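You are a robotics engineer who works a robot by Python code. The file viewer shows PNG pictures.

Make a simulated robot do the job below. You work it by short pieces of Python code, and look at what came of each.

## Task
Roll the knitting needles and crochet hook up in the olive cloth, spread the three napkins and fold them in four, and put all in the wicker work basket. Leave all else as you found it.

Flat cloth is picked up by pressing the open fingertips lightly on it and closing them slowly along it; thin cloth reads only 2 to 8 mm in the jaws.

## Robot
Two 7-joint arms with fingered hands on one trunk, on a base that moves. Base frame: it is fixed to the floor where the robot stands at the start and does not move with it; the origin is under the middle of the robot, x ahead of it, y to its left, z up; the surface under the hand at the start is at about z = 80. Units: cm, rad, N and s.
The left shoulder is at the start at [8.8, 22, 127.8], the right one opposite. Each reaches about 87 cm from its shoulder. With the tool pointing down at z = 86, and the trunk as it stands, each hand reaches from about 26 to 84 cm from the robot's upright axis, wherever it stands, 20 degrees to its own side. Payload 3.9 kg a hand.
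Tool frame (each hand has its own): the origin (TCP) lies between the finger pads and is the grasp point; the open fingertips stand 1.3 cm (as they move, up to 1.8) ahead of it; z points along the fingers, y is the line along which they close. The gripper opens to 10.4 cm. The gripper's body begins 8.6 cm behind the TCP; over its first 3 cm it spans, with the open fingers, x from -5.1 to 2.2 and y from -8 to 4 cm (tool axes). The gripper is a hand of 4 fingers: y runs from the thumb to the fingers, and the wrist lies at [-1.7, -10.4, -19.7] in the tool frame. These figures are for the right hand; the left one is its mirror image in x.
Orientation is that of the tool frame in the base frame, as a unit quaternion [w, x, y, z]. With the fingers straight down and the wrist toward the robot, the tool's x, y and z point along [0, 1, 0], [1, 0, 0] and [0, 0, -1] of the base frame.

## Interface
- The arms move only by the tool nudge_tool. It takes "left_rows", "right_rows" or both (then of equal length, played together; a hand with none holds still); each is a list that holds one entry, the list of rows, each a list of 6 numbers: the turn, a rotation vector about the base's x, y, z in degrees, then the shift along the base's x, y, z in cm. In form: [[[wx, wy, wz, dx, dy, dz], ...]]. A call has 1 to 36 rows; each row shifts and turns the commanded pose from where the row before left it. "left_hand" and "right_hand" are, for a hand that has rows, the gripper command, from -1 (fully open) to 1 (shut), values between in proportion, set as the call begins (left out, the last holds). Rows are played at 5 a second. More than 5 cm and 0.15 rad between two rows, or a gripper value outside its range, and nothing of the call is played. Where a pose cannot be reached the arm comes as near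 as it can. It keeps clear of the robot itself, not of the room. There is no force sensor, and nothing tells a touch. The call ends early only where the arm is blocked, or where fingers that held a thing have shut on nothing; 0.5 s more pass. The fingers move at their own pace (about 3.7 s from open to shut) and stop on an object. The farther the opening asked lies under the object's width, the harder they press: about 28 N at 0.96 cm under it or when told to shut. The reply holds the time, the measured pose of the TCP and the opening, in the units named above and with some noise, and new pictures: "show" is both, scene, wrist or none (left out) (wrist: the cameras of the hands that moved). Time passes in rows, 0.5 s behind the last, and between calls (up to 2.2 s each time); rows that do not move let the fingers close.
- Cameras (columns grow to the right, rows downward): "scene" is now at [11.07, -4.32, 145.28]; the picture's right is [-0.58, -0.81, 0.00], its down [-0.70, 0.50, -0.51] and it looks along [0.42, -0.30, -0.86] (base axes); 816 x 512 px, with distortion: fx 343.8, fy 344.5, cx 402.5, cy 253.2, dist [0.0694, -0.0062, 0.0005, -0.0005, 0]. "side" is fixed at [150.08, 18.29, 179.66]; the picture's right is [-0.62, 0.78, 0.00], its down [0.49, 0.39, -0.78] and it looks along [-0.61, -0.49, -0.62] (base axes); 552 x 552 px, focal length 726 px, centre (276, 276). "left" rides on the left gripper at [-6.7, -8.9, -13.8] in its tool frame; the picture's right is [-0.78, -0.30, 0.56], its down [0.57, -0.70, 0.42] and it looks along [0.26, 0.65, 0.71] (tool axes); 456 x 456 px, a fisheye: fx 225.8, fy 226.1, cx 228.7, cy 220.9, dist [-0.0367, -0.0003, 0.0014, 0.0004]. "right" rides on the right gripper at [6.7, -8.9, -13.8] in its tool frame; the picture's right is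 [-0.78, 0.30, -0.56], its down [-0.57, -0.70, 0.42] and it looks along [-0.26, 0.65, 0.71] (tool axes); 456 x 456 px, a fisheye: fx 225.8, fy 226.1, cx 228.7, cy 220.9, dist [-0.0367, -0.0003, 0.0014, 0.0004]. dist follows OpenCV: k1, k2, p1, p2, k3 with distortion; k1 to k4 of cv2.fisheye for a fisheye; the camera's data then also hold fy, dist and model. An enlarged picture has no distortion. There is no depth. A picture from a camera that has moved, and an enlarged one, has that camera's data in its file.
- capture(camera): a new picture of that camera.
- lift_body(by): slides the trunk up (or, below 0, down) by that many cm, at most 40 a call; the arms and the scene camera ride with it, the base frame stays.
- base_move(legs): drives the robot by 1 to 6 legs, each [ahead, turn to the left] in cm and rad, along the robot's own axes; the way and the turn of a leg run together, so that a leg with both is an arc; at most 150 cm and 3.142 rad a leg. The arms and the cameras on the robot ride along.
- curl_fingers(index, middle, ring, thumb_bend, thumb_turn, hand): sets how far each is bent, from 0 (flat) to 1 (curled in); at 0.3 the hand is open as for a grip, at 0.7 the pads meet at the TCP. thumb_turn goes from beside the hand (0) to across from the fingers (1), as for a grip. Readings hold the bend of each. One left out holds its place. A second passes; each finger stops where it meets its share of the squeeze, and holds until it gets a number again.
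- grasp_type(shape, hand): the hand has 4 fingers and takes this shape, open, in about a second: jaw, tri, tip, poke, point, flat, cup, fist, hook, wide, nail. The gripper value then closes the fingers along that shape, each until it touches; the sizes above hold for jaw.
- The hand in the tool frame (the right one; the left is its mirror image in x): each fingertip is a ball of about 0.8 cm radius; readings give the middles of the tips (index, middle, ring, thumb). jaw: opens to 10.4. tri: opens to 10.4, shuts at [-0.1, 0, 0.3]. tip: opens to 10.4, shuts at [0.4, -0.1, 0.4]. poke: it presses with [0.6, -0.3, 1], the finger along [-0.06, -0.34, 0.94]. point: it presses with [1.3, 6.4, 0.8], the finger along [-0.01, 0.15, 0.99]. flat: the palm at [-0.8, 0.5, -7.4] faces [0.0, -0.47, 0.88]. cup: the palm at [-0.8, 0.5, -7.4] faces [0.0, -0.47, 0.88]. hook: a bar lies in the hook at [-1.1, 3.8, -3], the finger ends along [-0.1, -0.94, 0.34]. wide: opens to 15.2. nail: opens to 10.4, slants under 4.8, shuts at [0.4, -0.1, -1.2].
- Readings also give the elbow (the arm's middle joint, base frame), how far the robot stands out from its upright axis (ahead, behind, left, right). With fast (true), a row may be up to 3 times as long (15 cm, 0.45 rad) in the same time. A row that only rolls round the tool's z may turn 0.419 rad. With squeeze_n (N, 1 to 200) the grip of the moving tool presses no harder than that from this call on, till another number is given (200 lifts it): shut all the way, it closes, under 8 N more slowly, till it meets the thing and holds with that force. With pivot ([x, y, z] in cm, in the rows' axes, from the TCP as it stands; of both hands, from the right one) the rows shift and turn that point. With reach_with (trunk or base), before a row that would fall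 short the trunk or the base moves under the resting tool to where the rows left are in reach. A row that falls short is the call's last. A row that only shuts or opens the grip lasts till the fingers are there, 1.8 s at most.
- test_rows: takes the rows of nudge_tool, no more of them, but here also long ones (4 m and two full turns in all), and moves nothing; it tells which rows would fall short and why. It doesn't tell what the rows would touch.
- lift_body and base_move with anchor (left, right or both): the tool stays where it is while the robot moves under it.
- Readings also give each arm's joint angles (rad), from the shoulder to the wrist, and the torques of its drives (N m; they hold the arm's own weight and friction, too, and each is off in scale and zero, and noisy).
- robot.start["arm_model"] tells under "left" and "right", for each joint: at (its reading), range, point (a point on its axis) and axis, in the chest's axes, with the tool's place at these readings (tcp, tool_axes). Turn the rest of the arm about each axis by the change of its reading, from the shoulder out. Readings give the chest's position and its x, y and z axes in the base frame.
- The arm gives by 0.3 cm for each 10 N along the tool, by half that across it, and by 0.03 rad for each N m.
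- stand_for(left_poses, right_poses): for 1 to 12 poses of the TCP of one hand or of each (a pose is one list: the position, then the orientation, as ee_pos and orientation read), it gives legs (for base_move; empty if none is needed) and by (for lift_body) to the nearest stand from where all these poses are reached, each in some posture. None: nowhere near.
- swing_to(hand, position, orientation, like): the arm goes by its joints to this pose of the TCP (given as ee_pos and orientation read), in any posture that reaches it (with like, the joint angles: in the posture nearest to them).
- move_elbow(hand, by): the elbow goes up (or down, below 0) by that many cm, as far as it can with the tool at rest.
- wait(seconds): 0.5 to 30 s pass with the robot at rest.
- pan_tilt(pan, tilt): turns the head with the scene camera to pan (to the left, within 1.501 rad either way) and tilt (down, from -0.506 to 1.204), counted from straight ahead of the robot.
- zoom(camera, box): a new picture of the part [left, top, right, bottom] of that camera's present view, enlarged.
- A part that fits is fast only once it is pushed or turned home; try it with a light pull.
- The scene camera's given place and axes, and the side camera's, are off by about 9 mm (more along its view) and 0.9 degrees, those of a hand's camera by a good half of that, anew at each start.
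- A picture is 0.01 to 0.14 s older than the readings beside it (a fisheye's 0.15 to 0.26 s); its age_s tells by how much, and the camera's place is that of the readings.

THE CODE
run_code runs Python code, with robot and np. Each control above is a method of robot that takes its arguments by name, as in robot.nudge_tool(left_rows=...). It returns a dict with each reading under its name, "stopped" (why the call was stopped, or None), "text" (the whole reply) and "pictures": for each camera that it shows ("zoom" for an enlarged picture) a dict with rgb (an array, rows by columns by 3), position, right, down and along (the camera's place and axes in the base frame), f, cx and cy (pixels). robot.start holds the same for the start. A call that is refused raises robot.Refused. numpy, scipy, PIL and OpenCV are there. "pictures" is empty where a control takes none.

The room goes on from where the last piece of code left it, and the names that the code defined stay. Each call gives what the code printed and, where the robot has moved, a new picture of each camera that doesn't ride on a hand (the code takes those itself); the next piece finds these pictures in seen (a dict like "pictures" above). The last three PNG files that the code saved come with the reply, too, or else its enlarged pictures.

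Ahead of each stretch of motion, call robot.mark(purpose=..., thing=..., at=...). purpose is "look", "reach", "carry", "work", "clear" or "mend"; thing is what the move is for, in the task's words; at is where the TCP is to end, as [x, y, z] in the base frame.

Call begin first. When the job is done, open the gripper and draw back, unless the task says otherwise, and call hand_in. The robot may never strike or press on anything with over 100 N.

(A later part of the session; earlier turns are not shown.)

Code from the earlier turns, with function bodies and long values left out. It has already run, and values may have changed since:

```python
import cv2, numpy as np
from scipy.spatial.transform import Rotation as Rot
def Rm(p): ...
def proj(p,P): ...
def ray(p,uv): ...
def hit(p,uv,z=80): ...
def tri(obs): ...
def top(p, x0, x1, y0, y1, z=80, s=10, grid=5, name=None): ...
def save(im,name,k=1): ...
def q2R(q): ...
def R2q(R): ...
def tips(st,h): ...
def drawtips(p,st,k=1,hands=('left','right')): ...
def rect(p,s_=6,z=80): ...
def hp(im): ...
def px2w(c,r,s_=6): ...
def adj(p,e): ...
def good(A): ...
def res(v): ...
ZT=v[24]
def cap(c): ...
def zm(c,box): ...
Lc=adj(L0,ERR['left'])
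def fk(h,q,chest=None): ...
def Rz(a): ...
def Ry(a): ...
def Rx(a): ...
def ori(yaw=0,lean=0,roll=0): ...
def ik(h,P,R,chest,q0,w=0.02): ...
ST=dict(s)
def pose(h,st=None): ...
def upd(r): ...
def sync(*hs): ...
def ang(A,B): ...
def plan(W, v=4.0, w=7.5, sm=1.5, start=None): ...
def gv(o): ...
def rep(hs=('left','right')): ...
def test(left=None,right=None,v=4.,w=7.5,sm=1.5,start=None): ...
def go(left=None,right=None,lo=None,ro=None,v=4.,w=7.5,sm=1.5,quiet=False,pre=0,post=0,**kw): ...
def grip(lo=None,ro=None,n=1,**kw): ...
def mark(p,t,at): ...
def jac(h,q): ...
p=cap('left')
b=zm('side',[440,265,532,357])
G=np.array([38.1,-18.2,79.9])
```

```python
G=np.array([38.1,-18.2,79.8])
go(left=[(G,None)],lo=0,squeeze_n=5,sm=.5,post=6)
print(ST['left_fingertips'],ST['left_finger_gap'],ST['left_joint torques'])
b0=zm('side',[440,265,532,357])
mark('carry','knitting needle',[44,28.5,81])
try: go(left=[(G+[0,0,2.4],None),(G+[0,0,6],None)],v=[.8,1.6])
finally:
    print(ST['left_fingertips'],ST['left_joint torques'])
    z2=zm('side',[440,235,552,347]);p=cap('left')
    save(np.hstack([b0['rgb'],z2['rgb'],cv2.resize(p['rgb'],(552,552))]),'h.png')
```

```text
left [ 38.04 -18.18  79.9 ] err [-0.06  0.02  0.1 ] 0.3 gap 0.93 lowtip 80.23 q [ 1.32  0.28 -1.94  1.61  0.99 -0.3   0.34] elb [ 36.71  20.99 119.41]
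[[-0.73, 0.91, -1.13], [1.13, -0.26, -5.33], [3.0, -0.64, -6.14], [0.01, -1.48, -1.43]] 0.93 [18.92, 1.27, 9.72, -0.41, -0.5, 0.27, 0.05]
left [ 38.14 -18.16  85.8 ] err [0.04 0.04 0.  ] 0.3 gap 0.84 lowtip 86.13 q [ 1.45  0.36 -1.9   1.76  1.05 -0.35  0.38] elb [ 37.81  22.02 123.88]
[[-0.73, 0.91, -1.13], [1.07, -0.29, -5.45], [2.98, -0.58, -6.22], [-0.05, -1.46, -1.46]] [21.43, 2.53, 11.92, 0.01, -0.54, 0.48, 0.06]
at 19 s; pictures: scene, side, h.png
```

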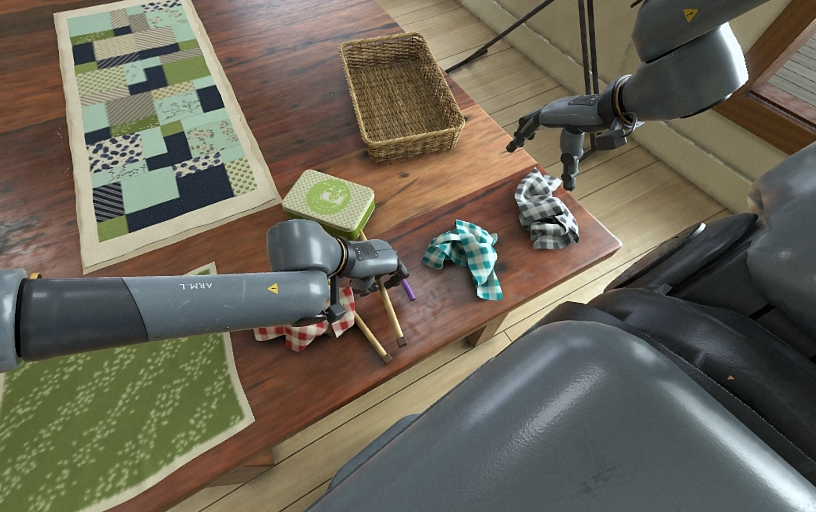

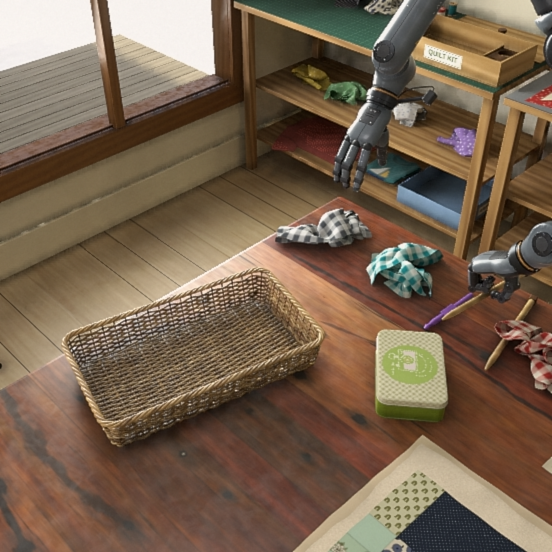

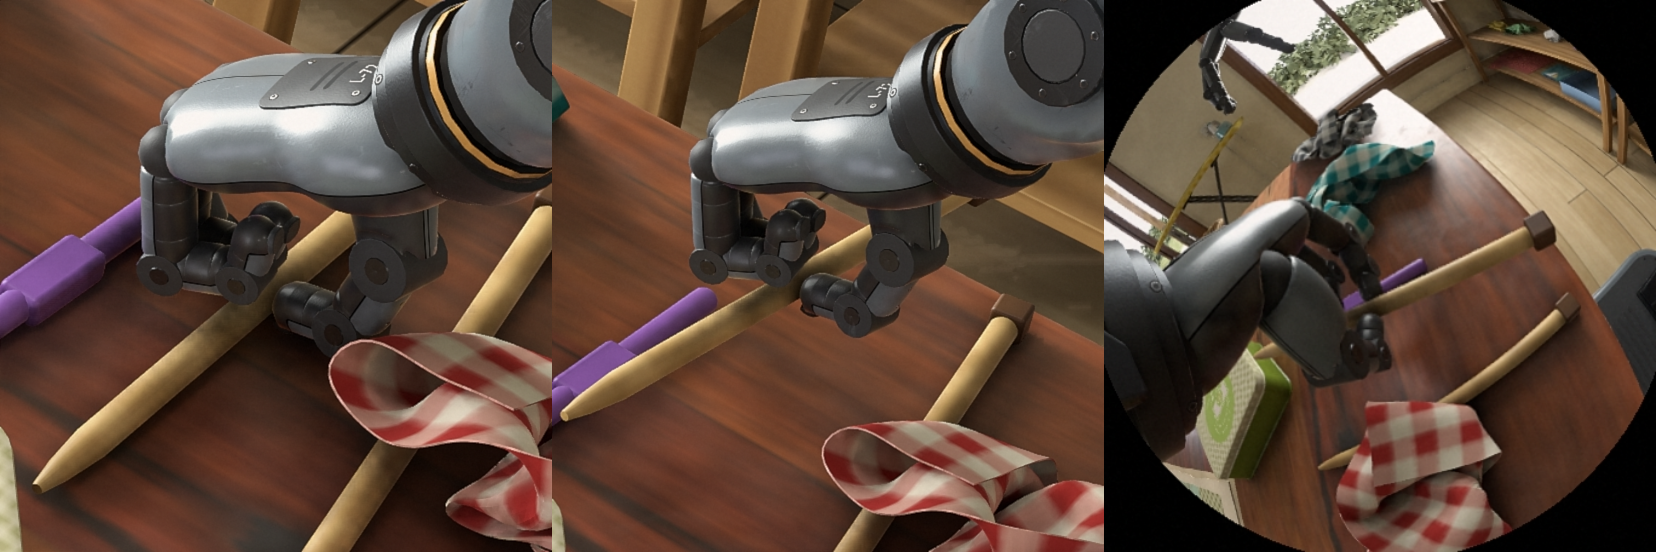

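```python
S=cap('scene');D=cap('side')
k=552/456
cap_=tri([(p,((1541-1104)/k,231/k)),(S,(402,341.5))]);tip_=tri([(z2,(563-552,416)),(p,((1257-1104)/k,355/k))])
print(cap_,tip_)
P,R=pose('left');print((cap_[0]-P)@R,(tip_[0]-P)@R)
top(S,25,75,0,50,z=ZT+.1,s=14,name='t1.png')
top(Lc,25,75,0,50,z=ZT+.1,s=14,name='t2.png')
```

```text
(array([ 26.97, -14.94,  87.06]), [0.22, 0.22]) (array([ 50.53, -21.51,  86.84]), [0.28, 0.28])
[-11.33  -2.6   -1.21] [12.55  2.64 -1.1 ]
at 19 s; pictures: t1.png, t2.png
```

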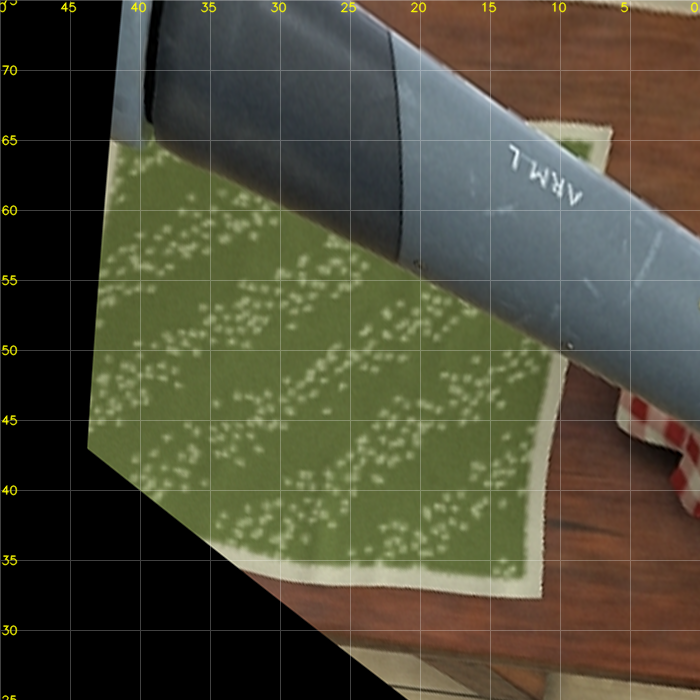

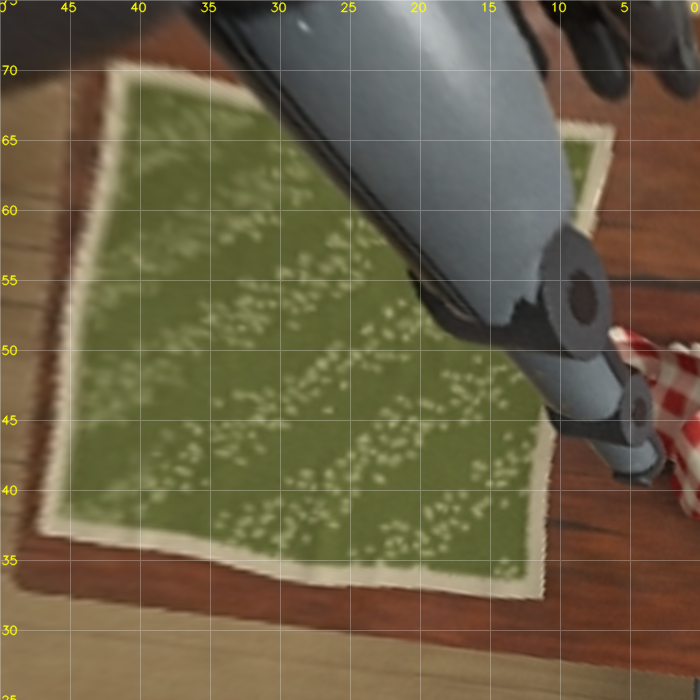

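```python
CA=-7.7;U=Rz(CA)@[1,0,0.];V=Rz(CA)@[0,1,0.];O=np.array([34.3,29.2,0])
def cl(u,v,z): return O+u*U+v*V+[0,0,z]
Rp=ori(4.7);Pp=cl(9,0,80.4)-Rp@[0.3,0,0]
mark('carry','knitting needle',Pp)
go(left=[([38.5,-14,89.5],ori(-85)),(Pp+[0,-6,8.5],ori(-2)),(Pp+[0,0,3],Rp)],v=3.5,w=6,sm=2)
p=cap('left');top(p,25,75,0,50,z=ZT+.1,s=14,name='t1.png');top(p,25,75,0,50,z=ST['left_ee_pos'][2]+1.15,s=14,name='t2.png')
```

```text
left [43.24 27.83 83.37] err [-0.    0.13 -0.03] 0.3 gap 0.75 lowtip 83.7 q [ 0.55  1.49 -1.51  2.18 -0.06 -0.79  1.83] elb [ 15.21  50.2  123.9 ]
at 23 s; pictures: scene, side, t1.png, t2.png
```

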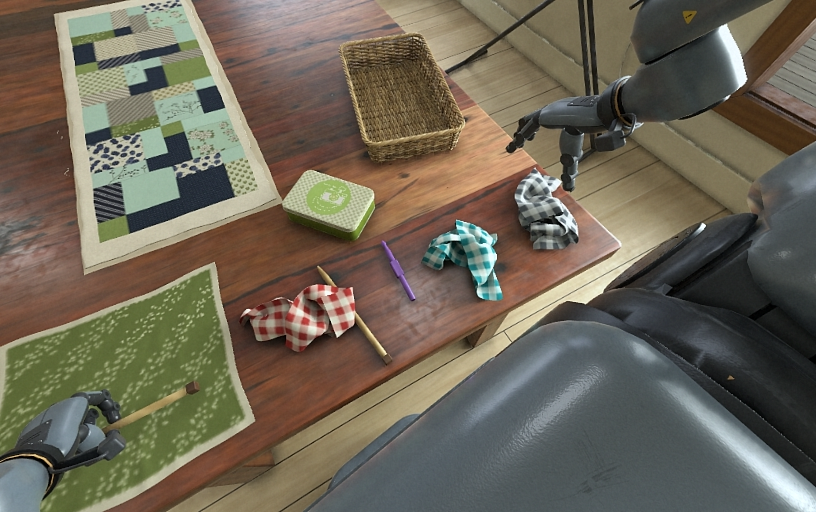

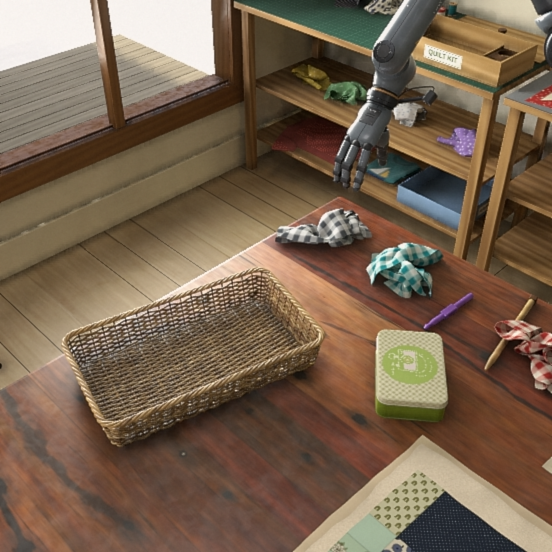

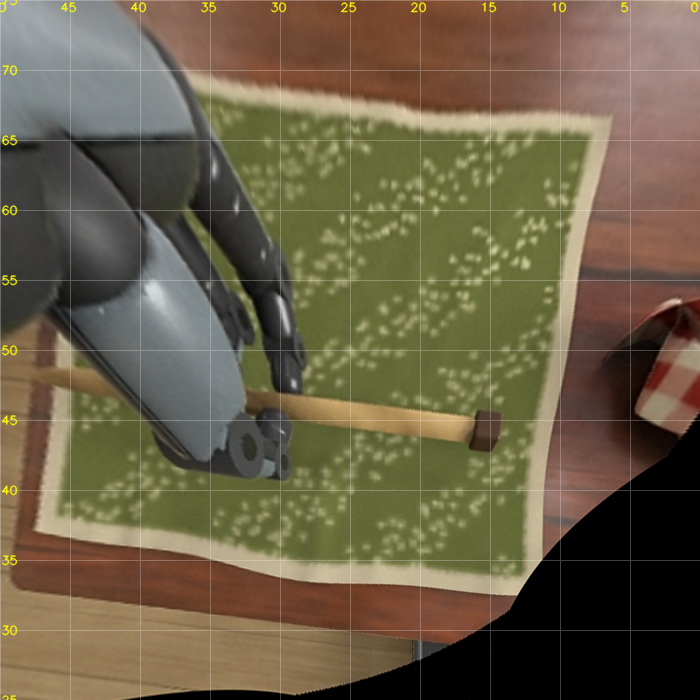

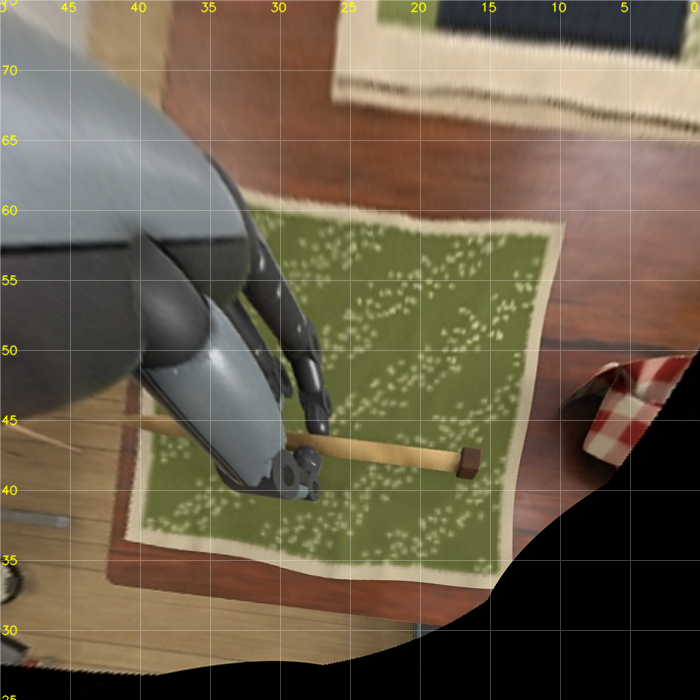

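```python
Rp=ori(4.0)
go(left=[(Pp+[0,0,.8],Rp),(Pp,Rp)],v=[1.5,.6],quiet=True)
mark('clear','knitting needle',Pp+[0,0,4])
grip(lo=2.5,n=3)
go(left=[(Pp+[0,0,4],None)],v=1.5,quiet=True)
p=cap('left');top(p,25,75,0,50,z=ZT+.8,s=14,name='t1.png')
G=np.array([33.6,-11.85,79.85])
mark('reach','second knitting needle',G)
go(left=[(Pp+[-2,-10,9],ori(-15)),(G+[-1,0,9],ori(-84)),(G+[0,0,4],ori(-87.5))],v=4,w=7,sm=2)
p=cap('left');save(np.hstack([drawtips(p,ST,1.5),cv2.resize(top(p,20,56,-30,6,z=ZT+.65,s=19),(684,684))]),'h.png')
```

```text
left [43.26 27.76 80.42] err [0.02 0.06 0.02] 0.3 gap 2.49 lowtip 80.92 q [ 0.51  1.42 -1.51  2.08 -0.12 -0.77  1.85] elb [ 15.59  49.8  121.7 ]
left [ 33.57 -11.76  83.84] err [-0.03  0.09 -0.01] 0.5 gap 2.49 lowtip 84.34 q [ 1.19  0.58 -1.87  1.99  0.59 -0.51  0.61] elb [ 35.21  30.19 118.7 ]
at 31 s; pictures: scene, side, t1.png, h.png
```

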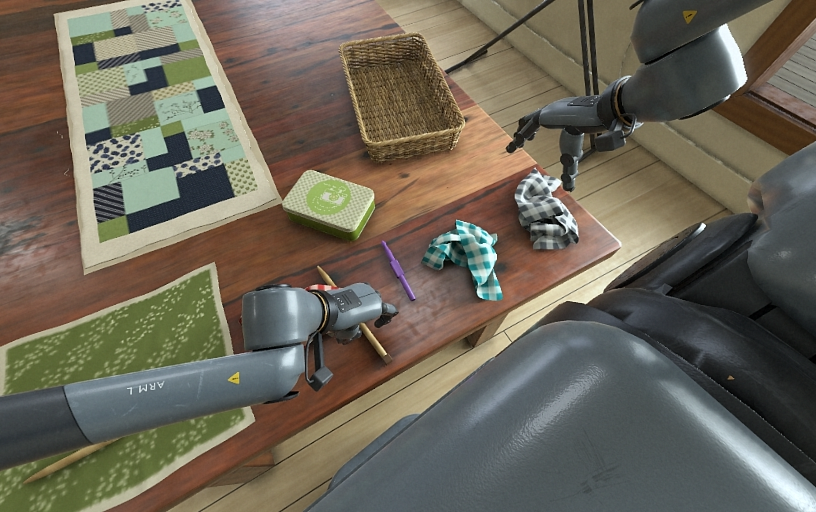

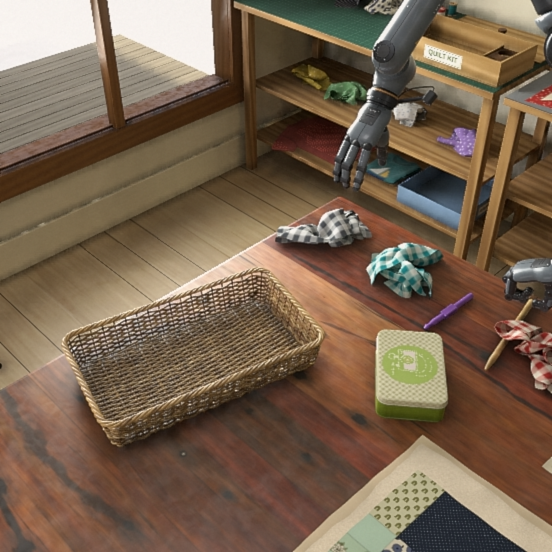

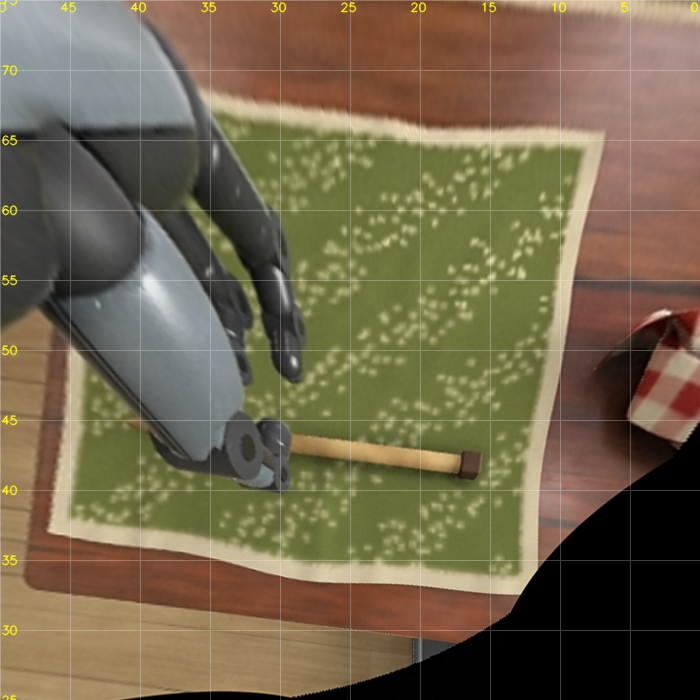

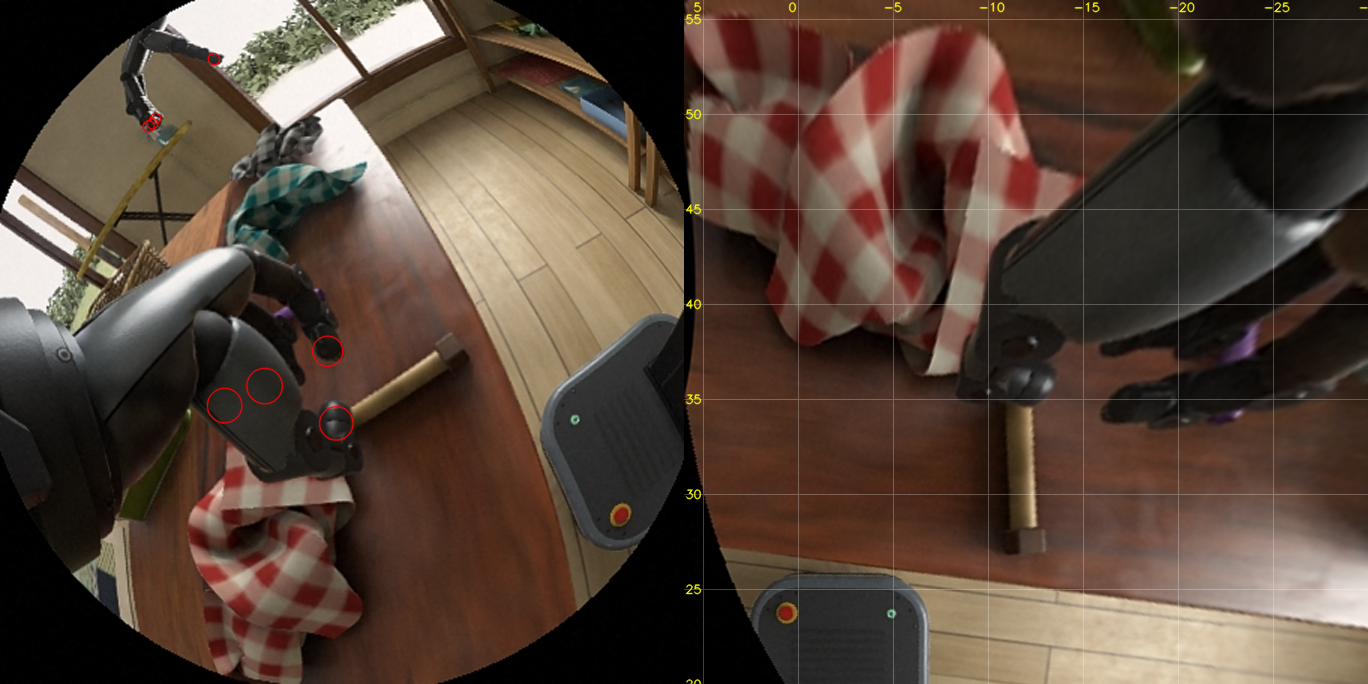

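```python
G=np.array([33.7,-11.75,79.82])
go(left=[(G+[0,0,1],None),(G,None)],v=[1.5,.5])
grip(lo=0,n=7,squeeze_n=7)
print(ST['left_fingertips'])
mark('carry','second knitting needle',[44.5,24,81.5])
try: go(left=[(G+[0,0,.9],None),(G+[0,-5.5,1.6],ori(-90)),(G+[0,-6.5,6],None)],v=[.7,1.2,1.5])
finally:
    print(ST['left_fingertips'],ST['left_joint torques'])
    z2=zm('side',[440,235,552,347]);p=cap('left');a=zm('scene',[300,235,466,375])
    save(np.hstack([z2['rgb'],cv2.resize(p['rgb'],(552,552))]),'h.png');save(a['rgb'],'z1.png')
```

```text
left [ 33.66 -11.63  79.8 ] err [-0.04  0.12 -0.02] 0.4 gap 2.49 lowtip 80.3 q [ 1.1   0.53 -1.88  1.88  0.54 -0.47  0.58] elb [ 34.1   29.8  115.91]
left [ 33.67 -11.64  79.83] err [-0.03  0.11  0.01] 0.4 gap 0.69 lowtip 80.24 q [ 1.1   0.53 -1.88  1.88  0.54 -0.47  0.58] elb [ 34.1   29.8  115.91]
[[-0.8, 0.78, -1.22], [1.05, -0.24, -5.62], [3.03, -0.55, -6.35], [-0.04, -1.35, -1.34]]
left [ 33.7  -18.17  85.81] err [ 0.    0.08 -0.01] 0.1 gap 0.66 lowtip 86.23 q [ 1.3   0.39 -1.84  1.87  0.74 -0.51  0.6 ] elb [ 36.82  24.19 120.1 ]
[[-0.8, 0.78, -1.22], [1.05, -0.24, -5.62], [3.03, -0.55, -6.35], [0.05, -1.47, -1.38]] [19.67, 1.64, 11.95, 0.98, -0.66, 0.44, 0.08]
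at 38 s; pictures: scene, side, h.png, z1.png
```

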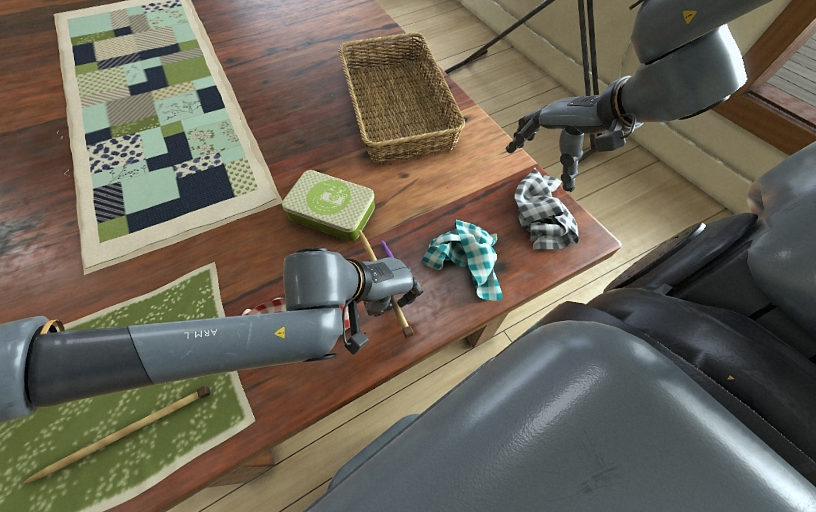

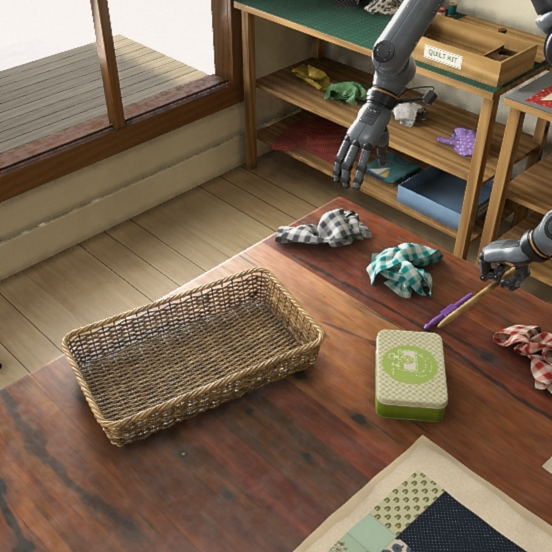

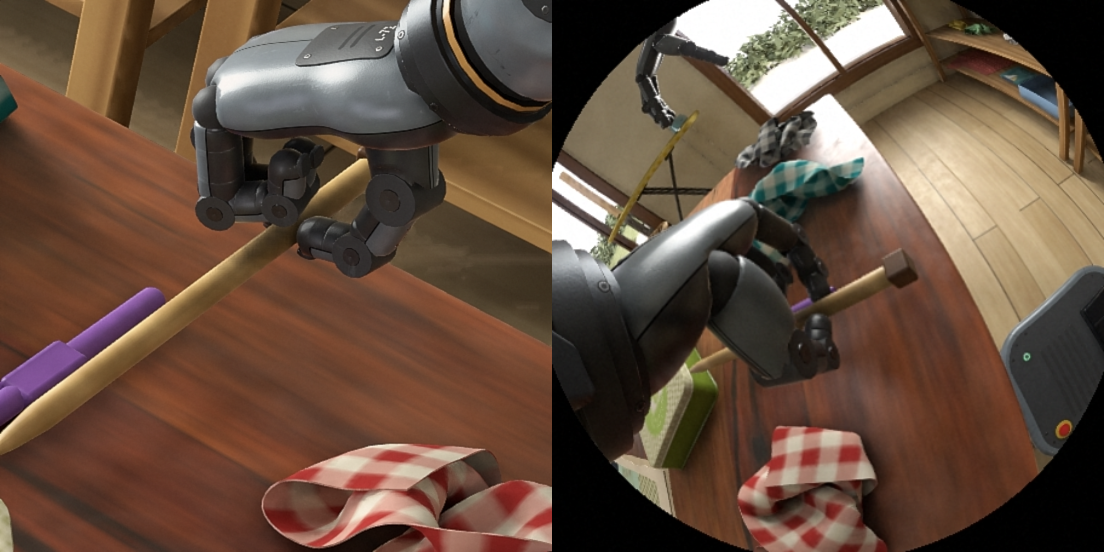

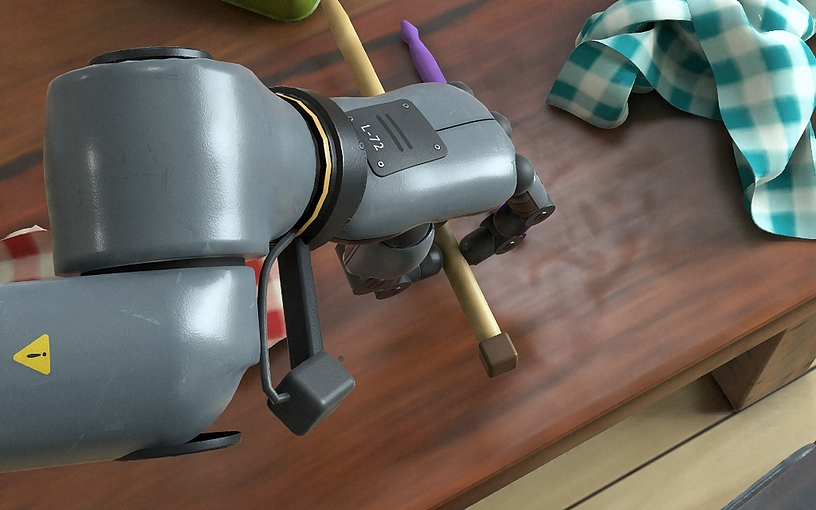

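```python
S=cap('scene');D=cap('side');k=552/456
cap_=tri([(p,((899-552)/k,269/k)),(a,(498,355))]);tip_=tri([(D,(438,327.5)),(S,(362,232)),(p,((690-552)/k,372/k))])
print(cap_,tip_)
P,R=pose('left');c_=(cap_[0]-P)@R;t_=(tip_[0]-P)@R;print(c_,t_,np.degrees(np.arctan2((t_-c_)[1:],(t_-c_)[0])))
print(hit(S,(205,393),81.3),hit(S,(25,482),81.3))
```

```text
(array([ 27.54, -16.38,  88.19]), [0.22, 0.22]) (array([ 51.37, -21.56,  85.38]), [0.28, 0.46, 0.49])
[-6.16 -1.8  -2.38] [17.66  3.43  0.43] [12.37  6.72]
[40.97 16.2  81.3 ] [44.48 40.28 81.3 ]
at 38 s; pictures: none, as the robot has not moved
```

```python
def align(R,d,t):
    a=R@d;a/=np.linalg.norm(a);t=t/np.linalg.norm(t);ax=np.cross(a,t);s_=np.linalg.norm(ax)
    return Rot.from_rotvec(ax/max(s_,1e-9)*np.arctan2(s_,a@t)).as_matrix()@R
d=(t_-c_)/np.linalg.norm(t_-c_);V1=Rz(-7.1)@[0,1,0.]
Rp=align(ori(5.3),d,V1)
Pp=np.array([41.8,16.4,0])+1.6*U-Rp@c_;Pp[2]=81.7
print(Pp,Rp@d)
mark('carry','second knitting needle',Pp)
go(left=[([34.5,-15,90.5],ori(-84)),(Pp+[0,-6,8],ori(-2,0,4)),(Pp+[0,0,2],Rp)],v=3.5,w=5.5,sm=2)
p=cap('left');a=zm('scene',[0,350,260,512])
save(np.hstack([top(p,30,58,8,48,z=81.3,s=18),top(p,30,58,8,48,z=ST['left_ee_pos'][2]+1.3,s=18)]),'t1.png');save(a['rgb'],'z1.png')
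```

```text
[44.64 22.71 81.7 ] [0.12 0.99 0.  ]
left [44.66 22.78 83.69] err [ 0.02  0.07 -0.01] 0.2 gap 0.66 lowtip 84.03 q [ 0.69  1.3  -1.6   2.19 -0.   -1.1   1.77] elb [ 19.8   47.98 120.4 ]
at 42 s; pictures: scene, side, t1.png, z1.png
```

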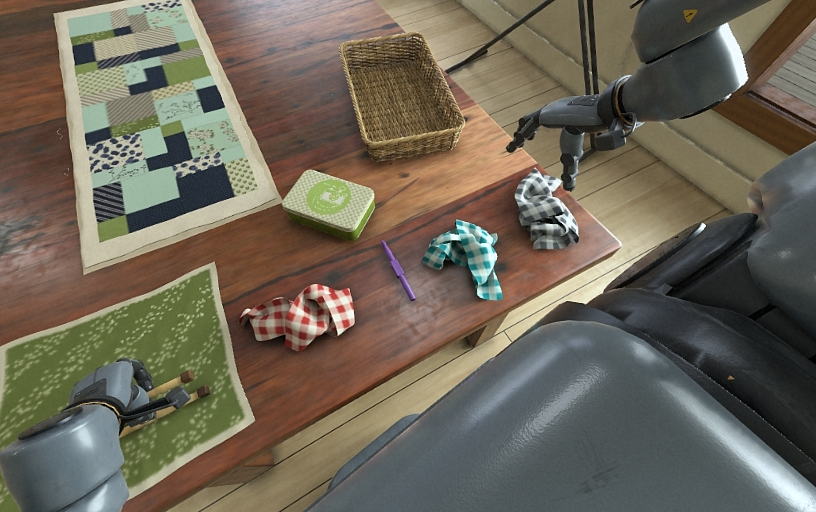

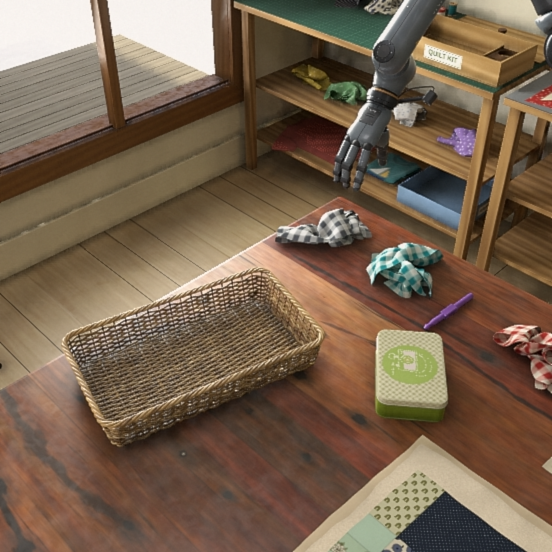

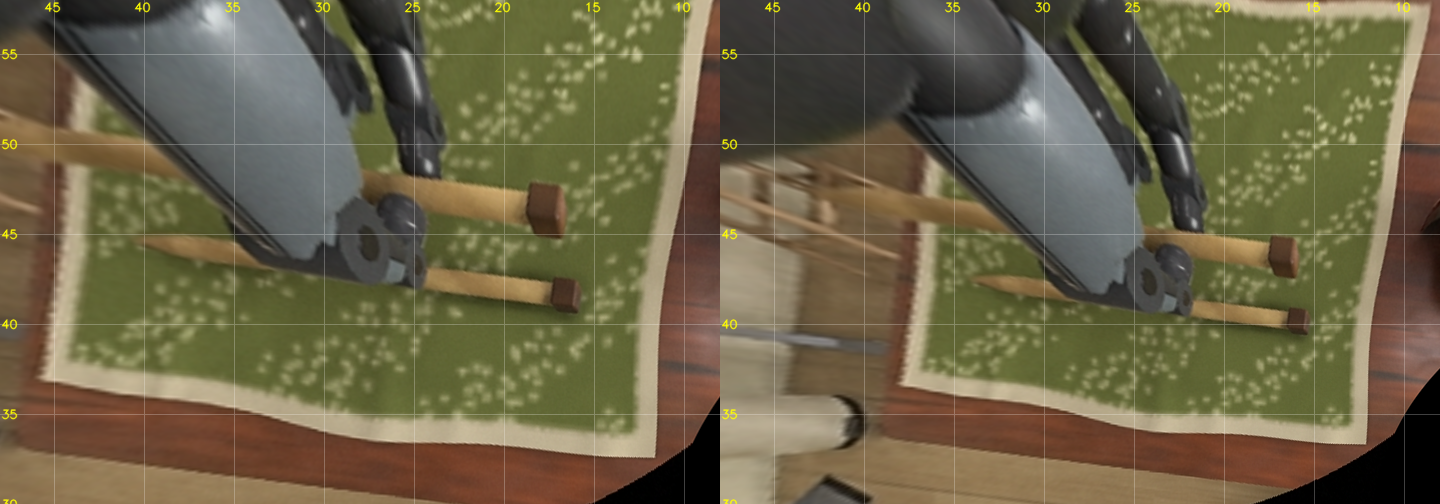

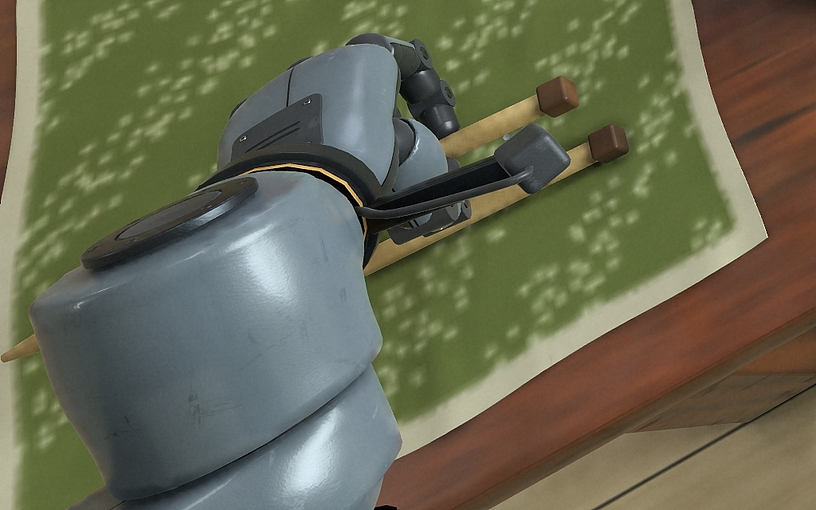

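```python
Pp=Pp+[-.35,0,0]
go(left=[(Pp,Rp)],v=.8)
mark('clear','second knitting needle',Pp+[0,0,4])
grip(lo=2.7,n=3)
go(left=[(Pp+[0,0,4],None)],v=1.5,quiet=True)
p=cap('left');top(p,30,58,8,48,z=81.3,s=18,name='t1.png')
G=np.array([41.3,-24.2,79.85])
mark('reach','crochet hook',G)
go(left=[(Pp+[-1,-10,8],ori(-15)),(G+[0,3,9],ori(-94)),(G+[0,0,4],ori(-100.4))],v=4,w=7,sm=2,lo=2.9)
p=cap('left');save(np.hstack([drawtips(p,ST,1.5),cv2.resize(top(p,24,60,-42,-6,z=ZT+.6,s=19),(684,684))]),'h.png')
save(drawtips(zm('side',[405,245,497,337]),ST),'z1.png')
```

```text
left [44.37 22.8  81.67] err [ 0.08  0.09 -0.03] 0.3 gap 0.66 lowtip 82.01 q [ 0.66  1.26 -1.61  2.13 -0.04 -1.08  1.79] elb [ 19.81  47.59 119.1 ]
left [44.38 22.79 81.7 ] err [0.09 0.08 0.  ] 0.3 gap 2.73 lowtip 82.04 q [ 0.66  1.26 -1.61  2.13 -0.04 -1.09  1.79] elb [ 19.81  47.59 119.1 ]
left [ 41.34 -24.11  83.87] err [0.04 0.09 0.02] 0.3 gap 2.88 lowtip 84.22 q [ 1.46  0.09 -1.81  1.36  1.75 -0.41 -0.36] elb [ 36.48  14.41 122.49]
at 51 s; pictures: scene, side, t1.png, h.png, z1.png
```

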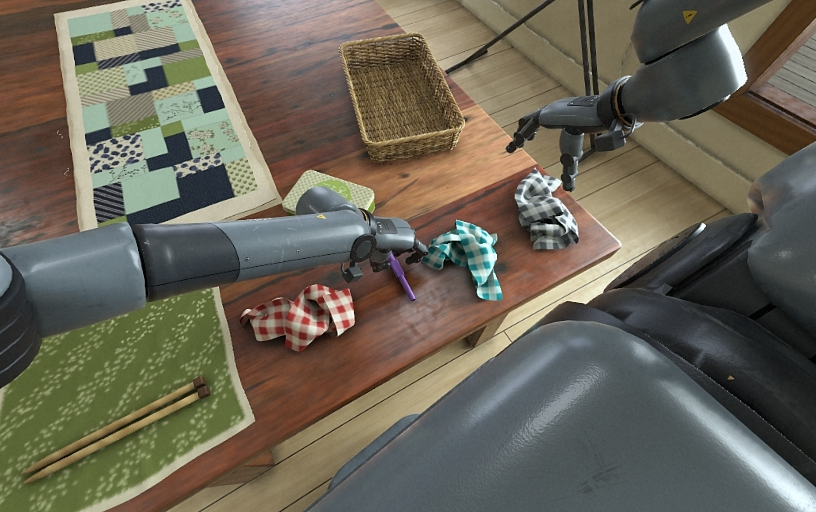

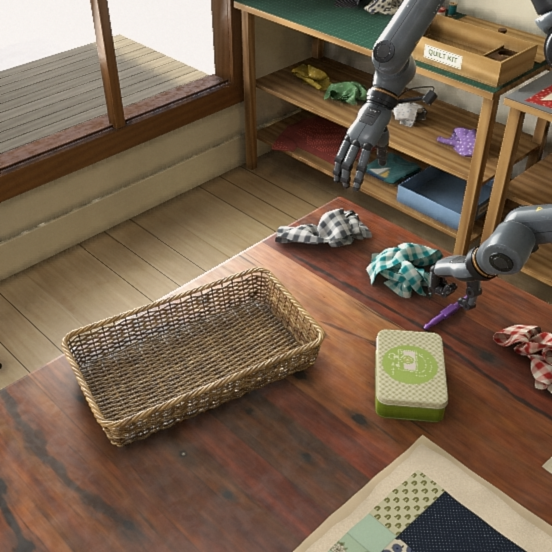

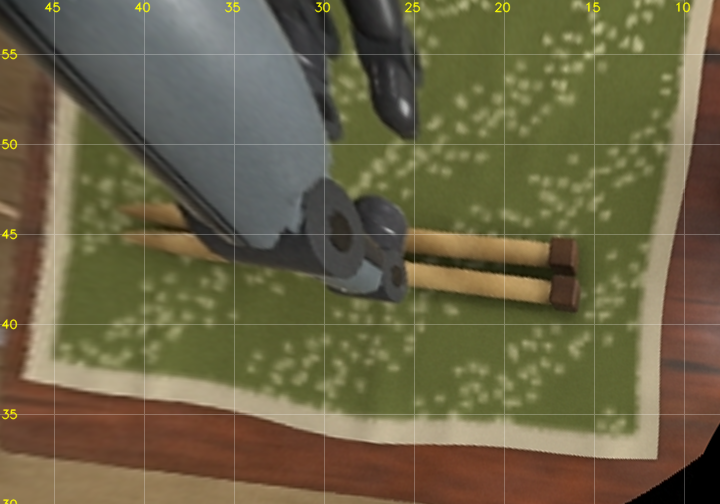

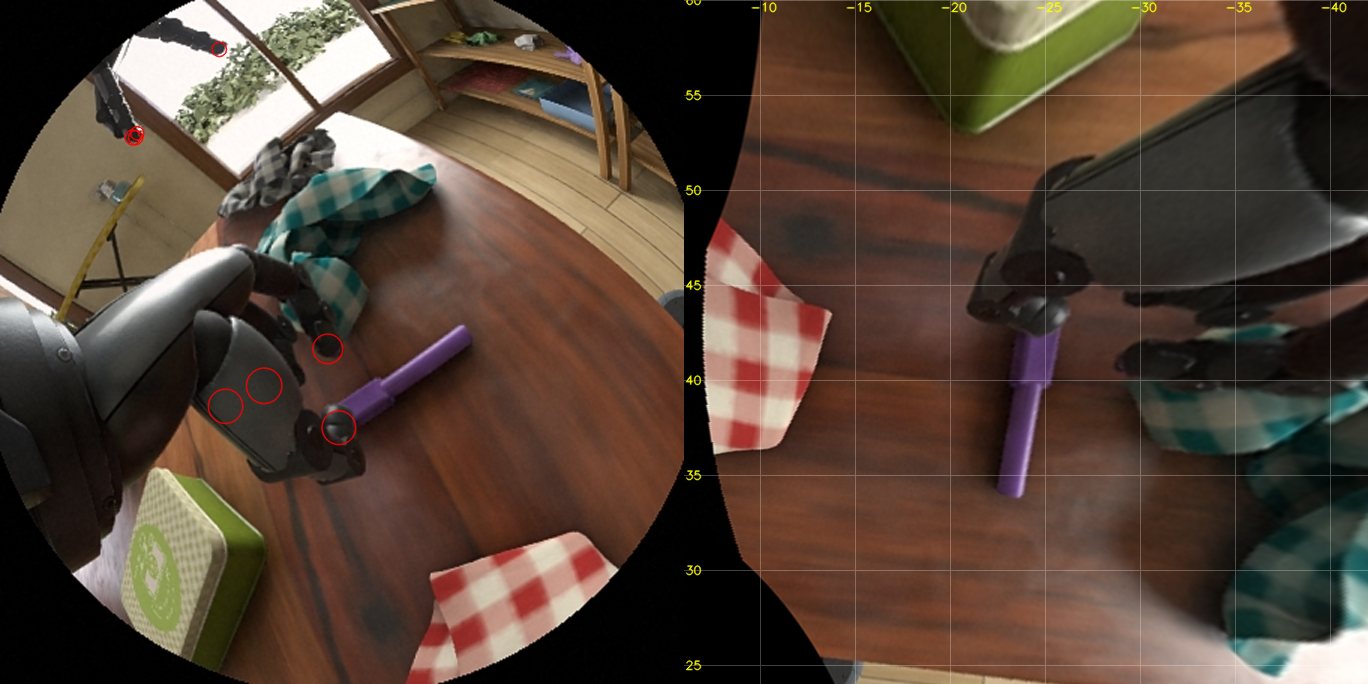

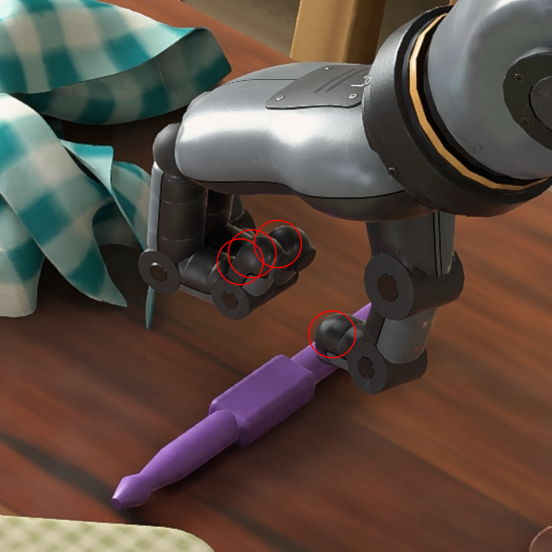

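```python
G=np.array([42.0,-24.45,79.85])
go(left=[(G+[0,0,2],None),(G,None)],v=[1.5,.7])
grip(lo=0,n=7,squeeze_n=5)
print(ST['left_fingertips'])
mark('carry','crochet hook',[44,28,82])
try: go(left=[(G+[0,0,2.4],None),(G+[0,0,6],None)],v=[.8,1.6])
finally:
    print(ST['left_fingertips'],ST['left_joint torques'])
    z2=zm('side',[395,235,507,347]);p=cap('left');a=zm('scene',[330,205,466,335])
    save(np.hstack([z2['rgb'],cv2.resize(p['rgb'],(552,552))]),'h.png');save(a['rgb'],'z1.png')
```

```text
left [ 42.08 -24.41  80.04] err [0.08 0.04 0.19] 0.3 gap 2.91 lowtip 80.39 q [ 1.34  0.02 -1.78  1.19  1.77 -0.45 -0.5 ] elb [ 35.1   13.4  118.61]
left [ 42.03 -24.4   79.98] err [0.03 0.05 0.13] 0.3 gap 1.44 lowtip 80.48 q [ 1.34  0.01 -1.78  1.19  1.77 -0.45 -0.5 ] elb [ 35.1   13.4  118.61]
[[-0.77, 1.24, -1.31], [1.14, -0.41, -5.51], [2.99, -0.58, -6.19], [0.01, -1.68, -1.45]]
left [ 42.08 -24.4   85.89] err [0.08 0.05 0.04] 0.3 gap 1.38 lowtip 86.23 q [ 1.49  0.12 -1.78  1.38  1.77 -0.44 -0.36] elb [ 36.81  14.71 123.4 ]
[[-0.87, 1.26, -1.15], [1.14, -0.41, -5.51], [2.99, -0.58, -6.19], [0.03, -1.67, -1.27]] [21.78, 3.75, 11.64, -1.55, -0.4, 0.5, 0.07]
at 56 s; pictures: scene, side, h.png, z1.png
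```

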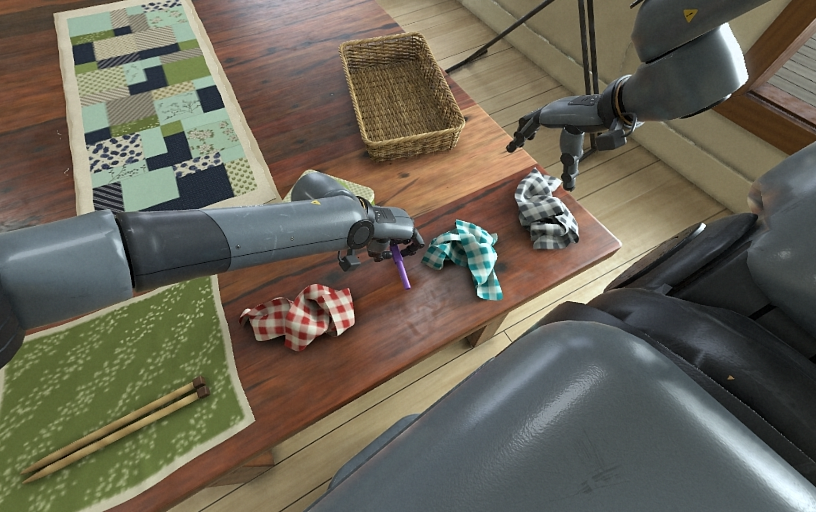

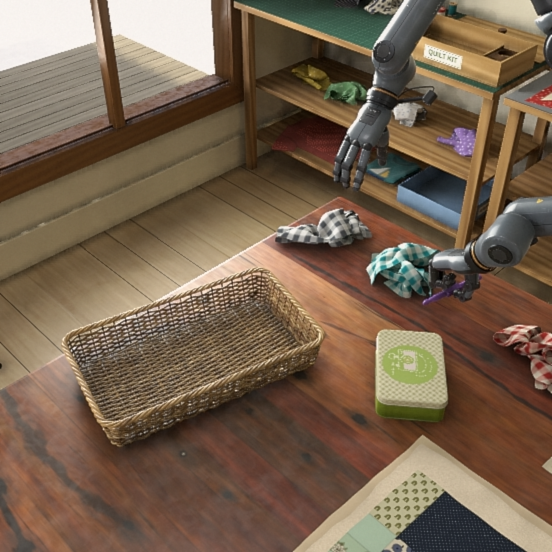

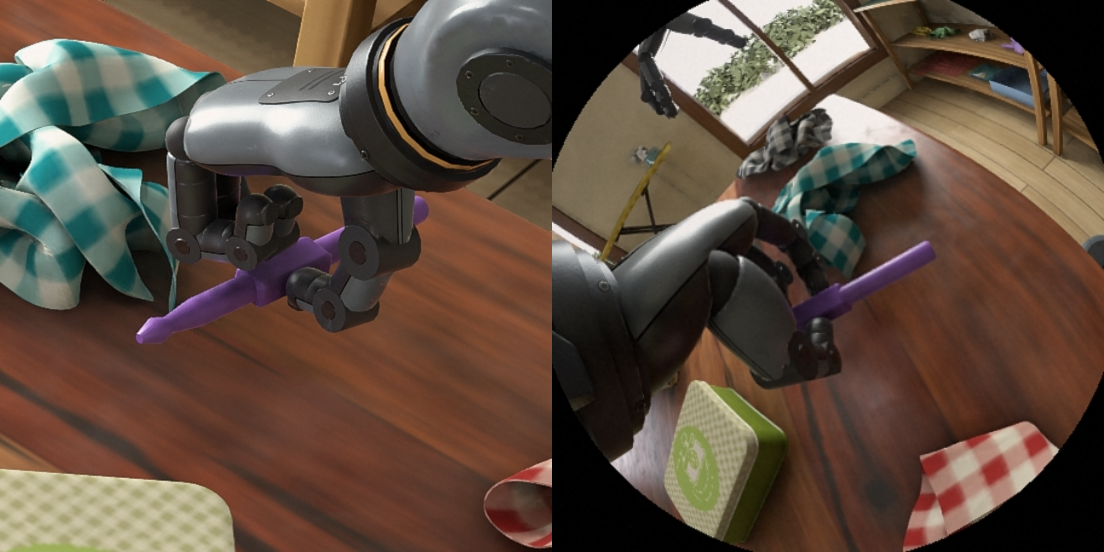

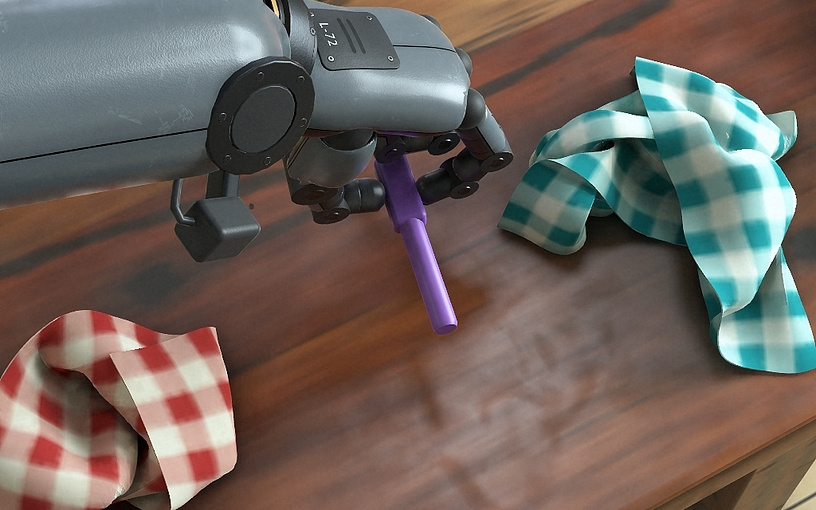

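```python
e_=tri([(p,((928-552)/k,250/k)),(a,(446,327)),(z2,(424,205))]);P,R=pose('left')
c_=(e_[0]-P)@R;t_=(hit(z2,(137,340),P[2]+1.0)-P)@R
print(e_,c_,t_,np.degrees(np.arctan2((t_-c_)[1:],(t_-c_)[0])))
blk=np.array([-.3,-.2,-1.0]);d=blk-c_;d[2]=0;print(np.degrees(np.arctan2(d[1],d[0])))
d=(t_-c_);d[2]=0;d/=np.linalg.norm(d)
Rp=align(ori(0),d,Rz(-6.5)@[0,1,0.])
Pp=np.array([43.95,28.3,0])-Rp@blk;Pp[2]=81.75
mark('carry','crochet hook',Pp)
go(left=[([42,-19,90],ori(-92)),(Pp+[0,-6,8],ori(-8)),(Pp+[0,0,2],Rp)],v=4,w=6.5,sm=2)
p=cap('left')
save(np.hstack([top(p,30,58,8,48,z=81.3,s=18),top(p,30,58,8,48,z=ST['left_ee_pos'][2]+1.,s=18)]),'t1.png')
```

```text
(array([ 34.4 , -21.48,  87.06]), [0.47, 0.24, 0.26]) [-8.08 -1.47 -1.2 ] [ 7.32  0.58 -0.97] [7.59 0.84]
9.277421243480152
left [44.11 28.57 83.77] err [-0.03 -0.03  0.02] 0.2 gap 1.23 lowtip 84.12 q [ 0.66  1.53 -1.61  2.16 -0.07 -0.69  1.83] elb [ 15.8   50.2  125.39]
at 60 s; pictures: scene, side, t1.png
```

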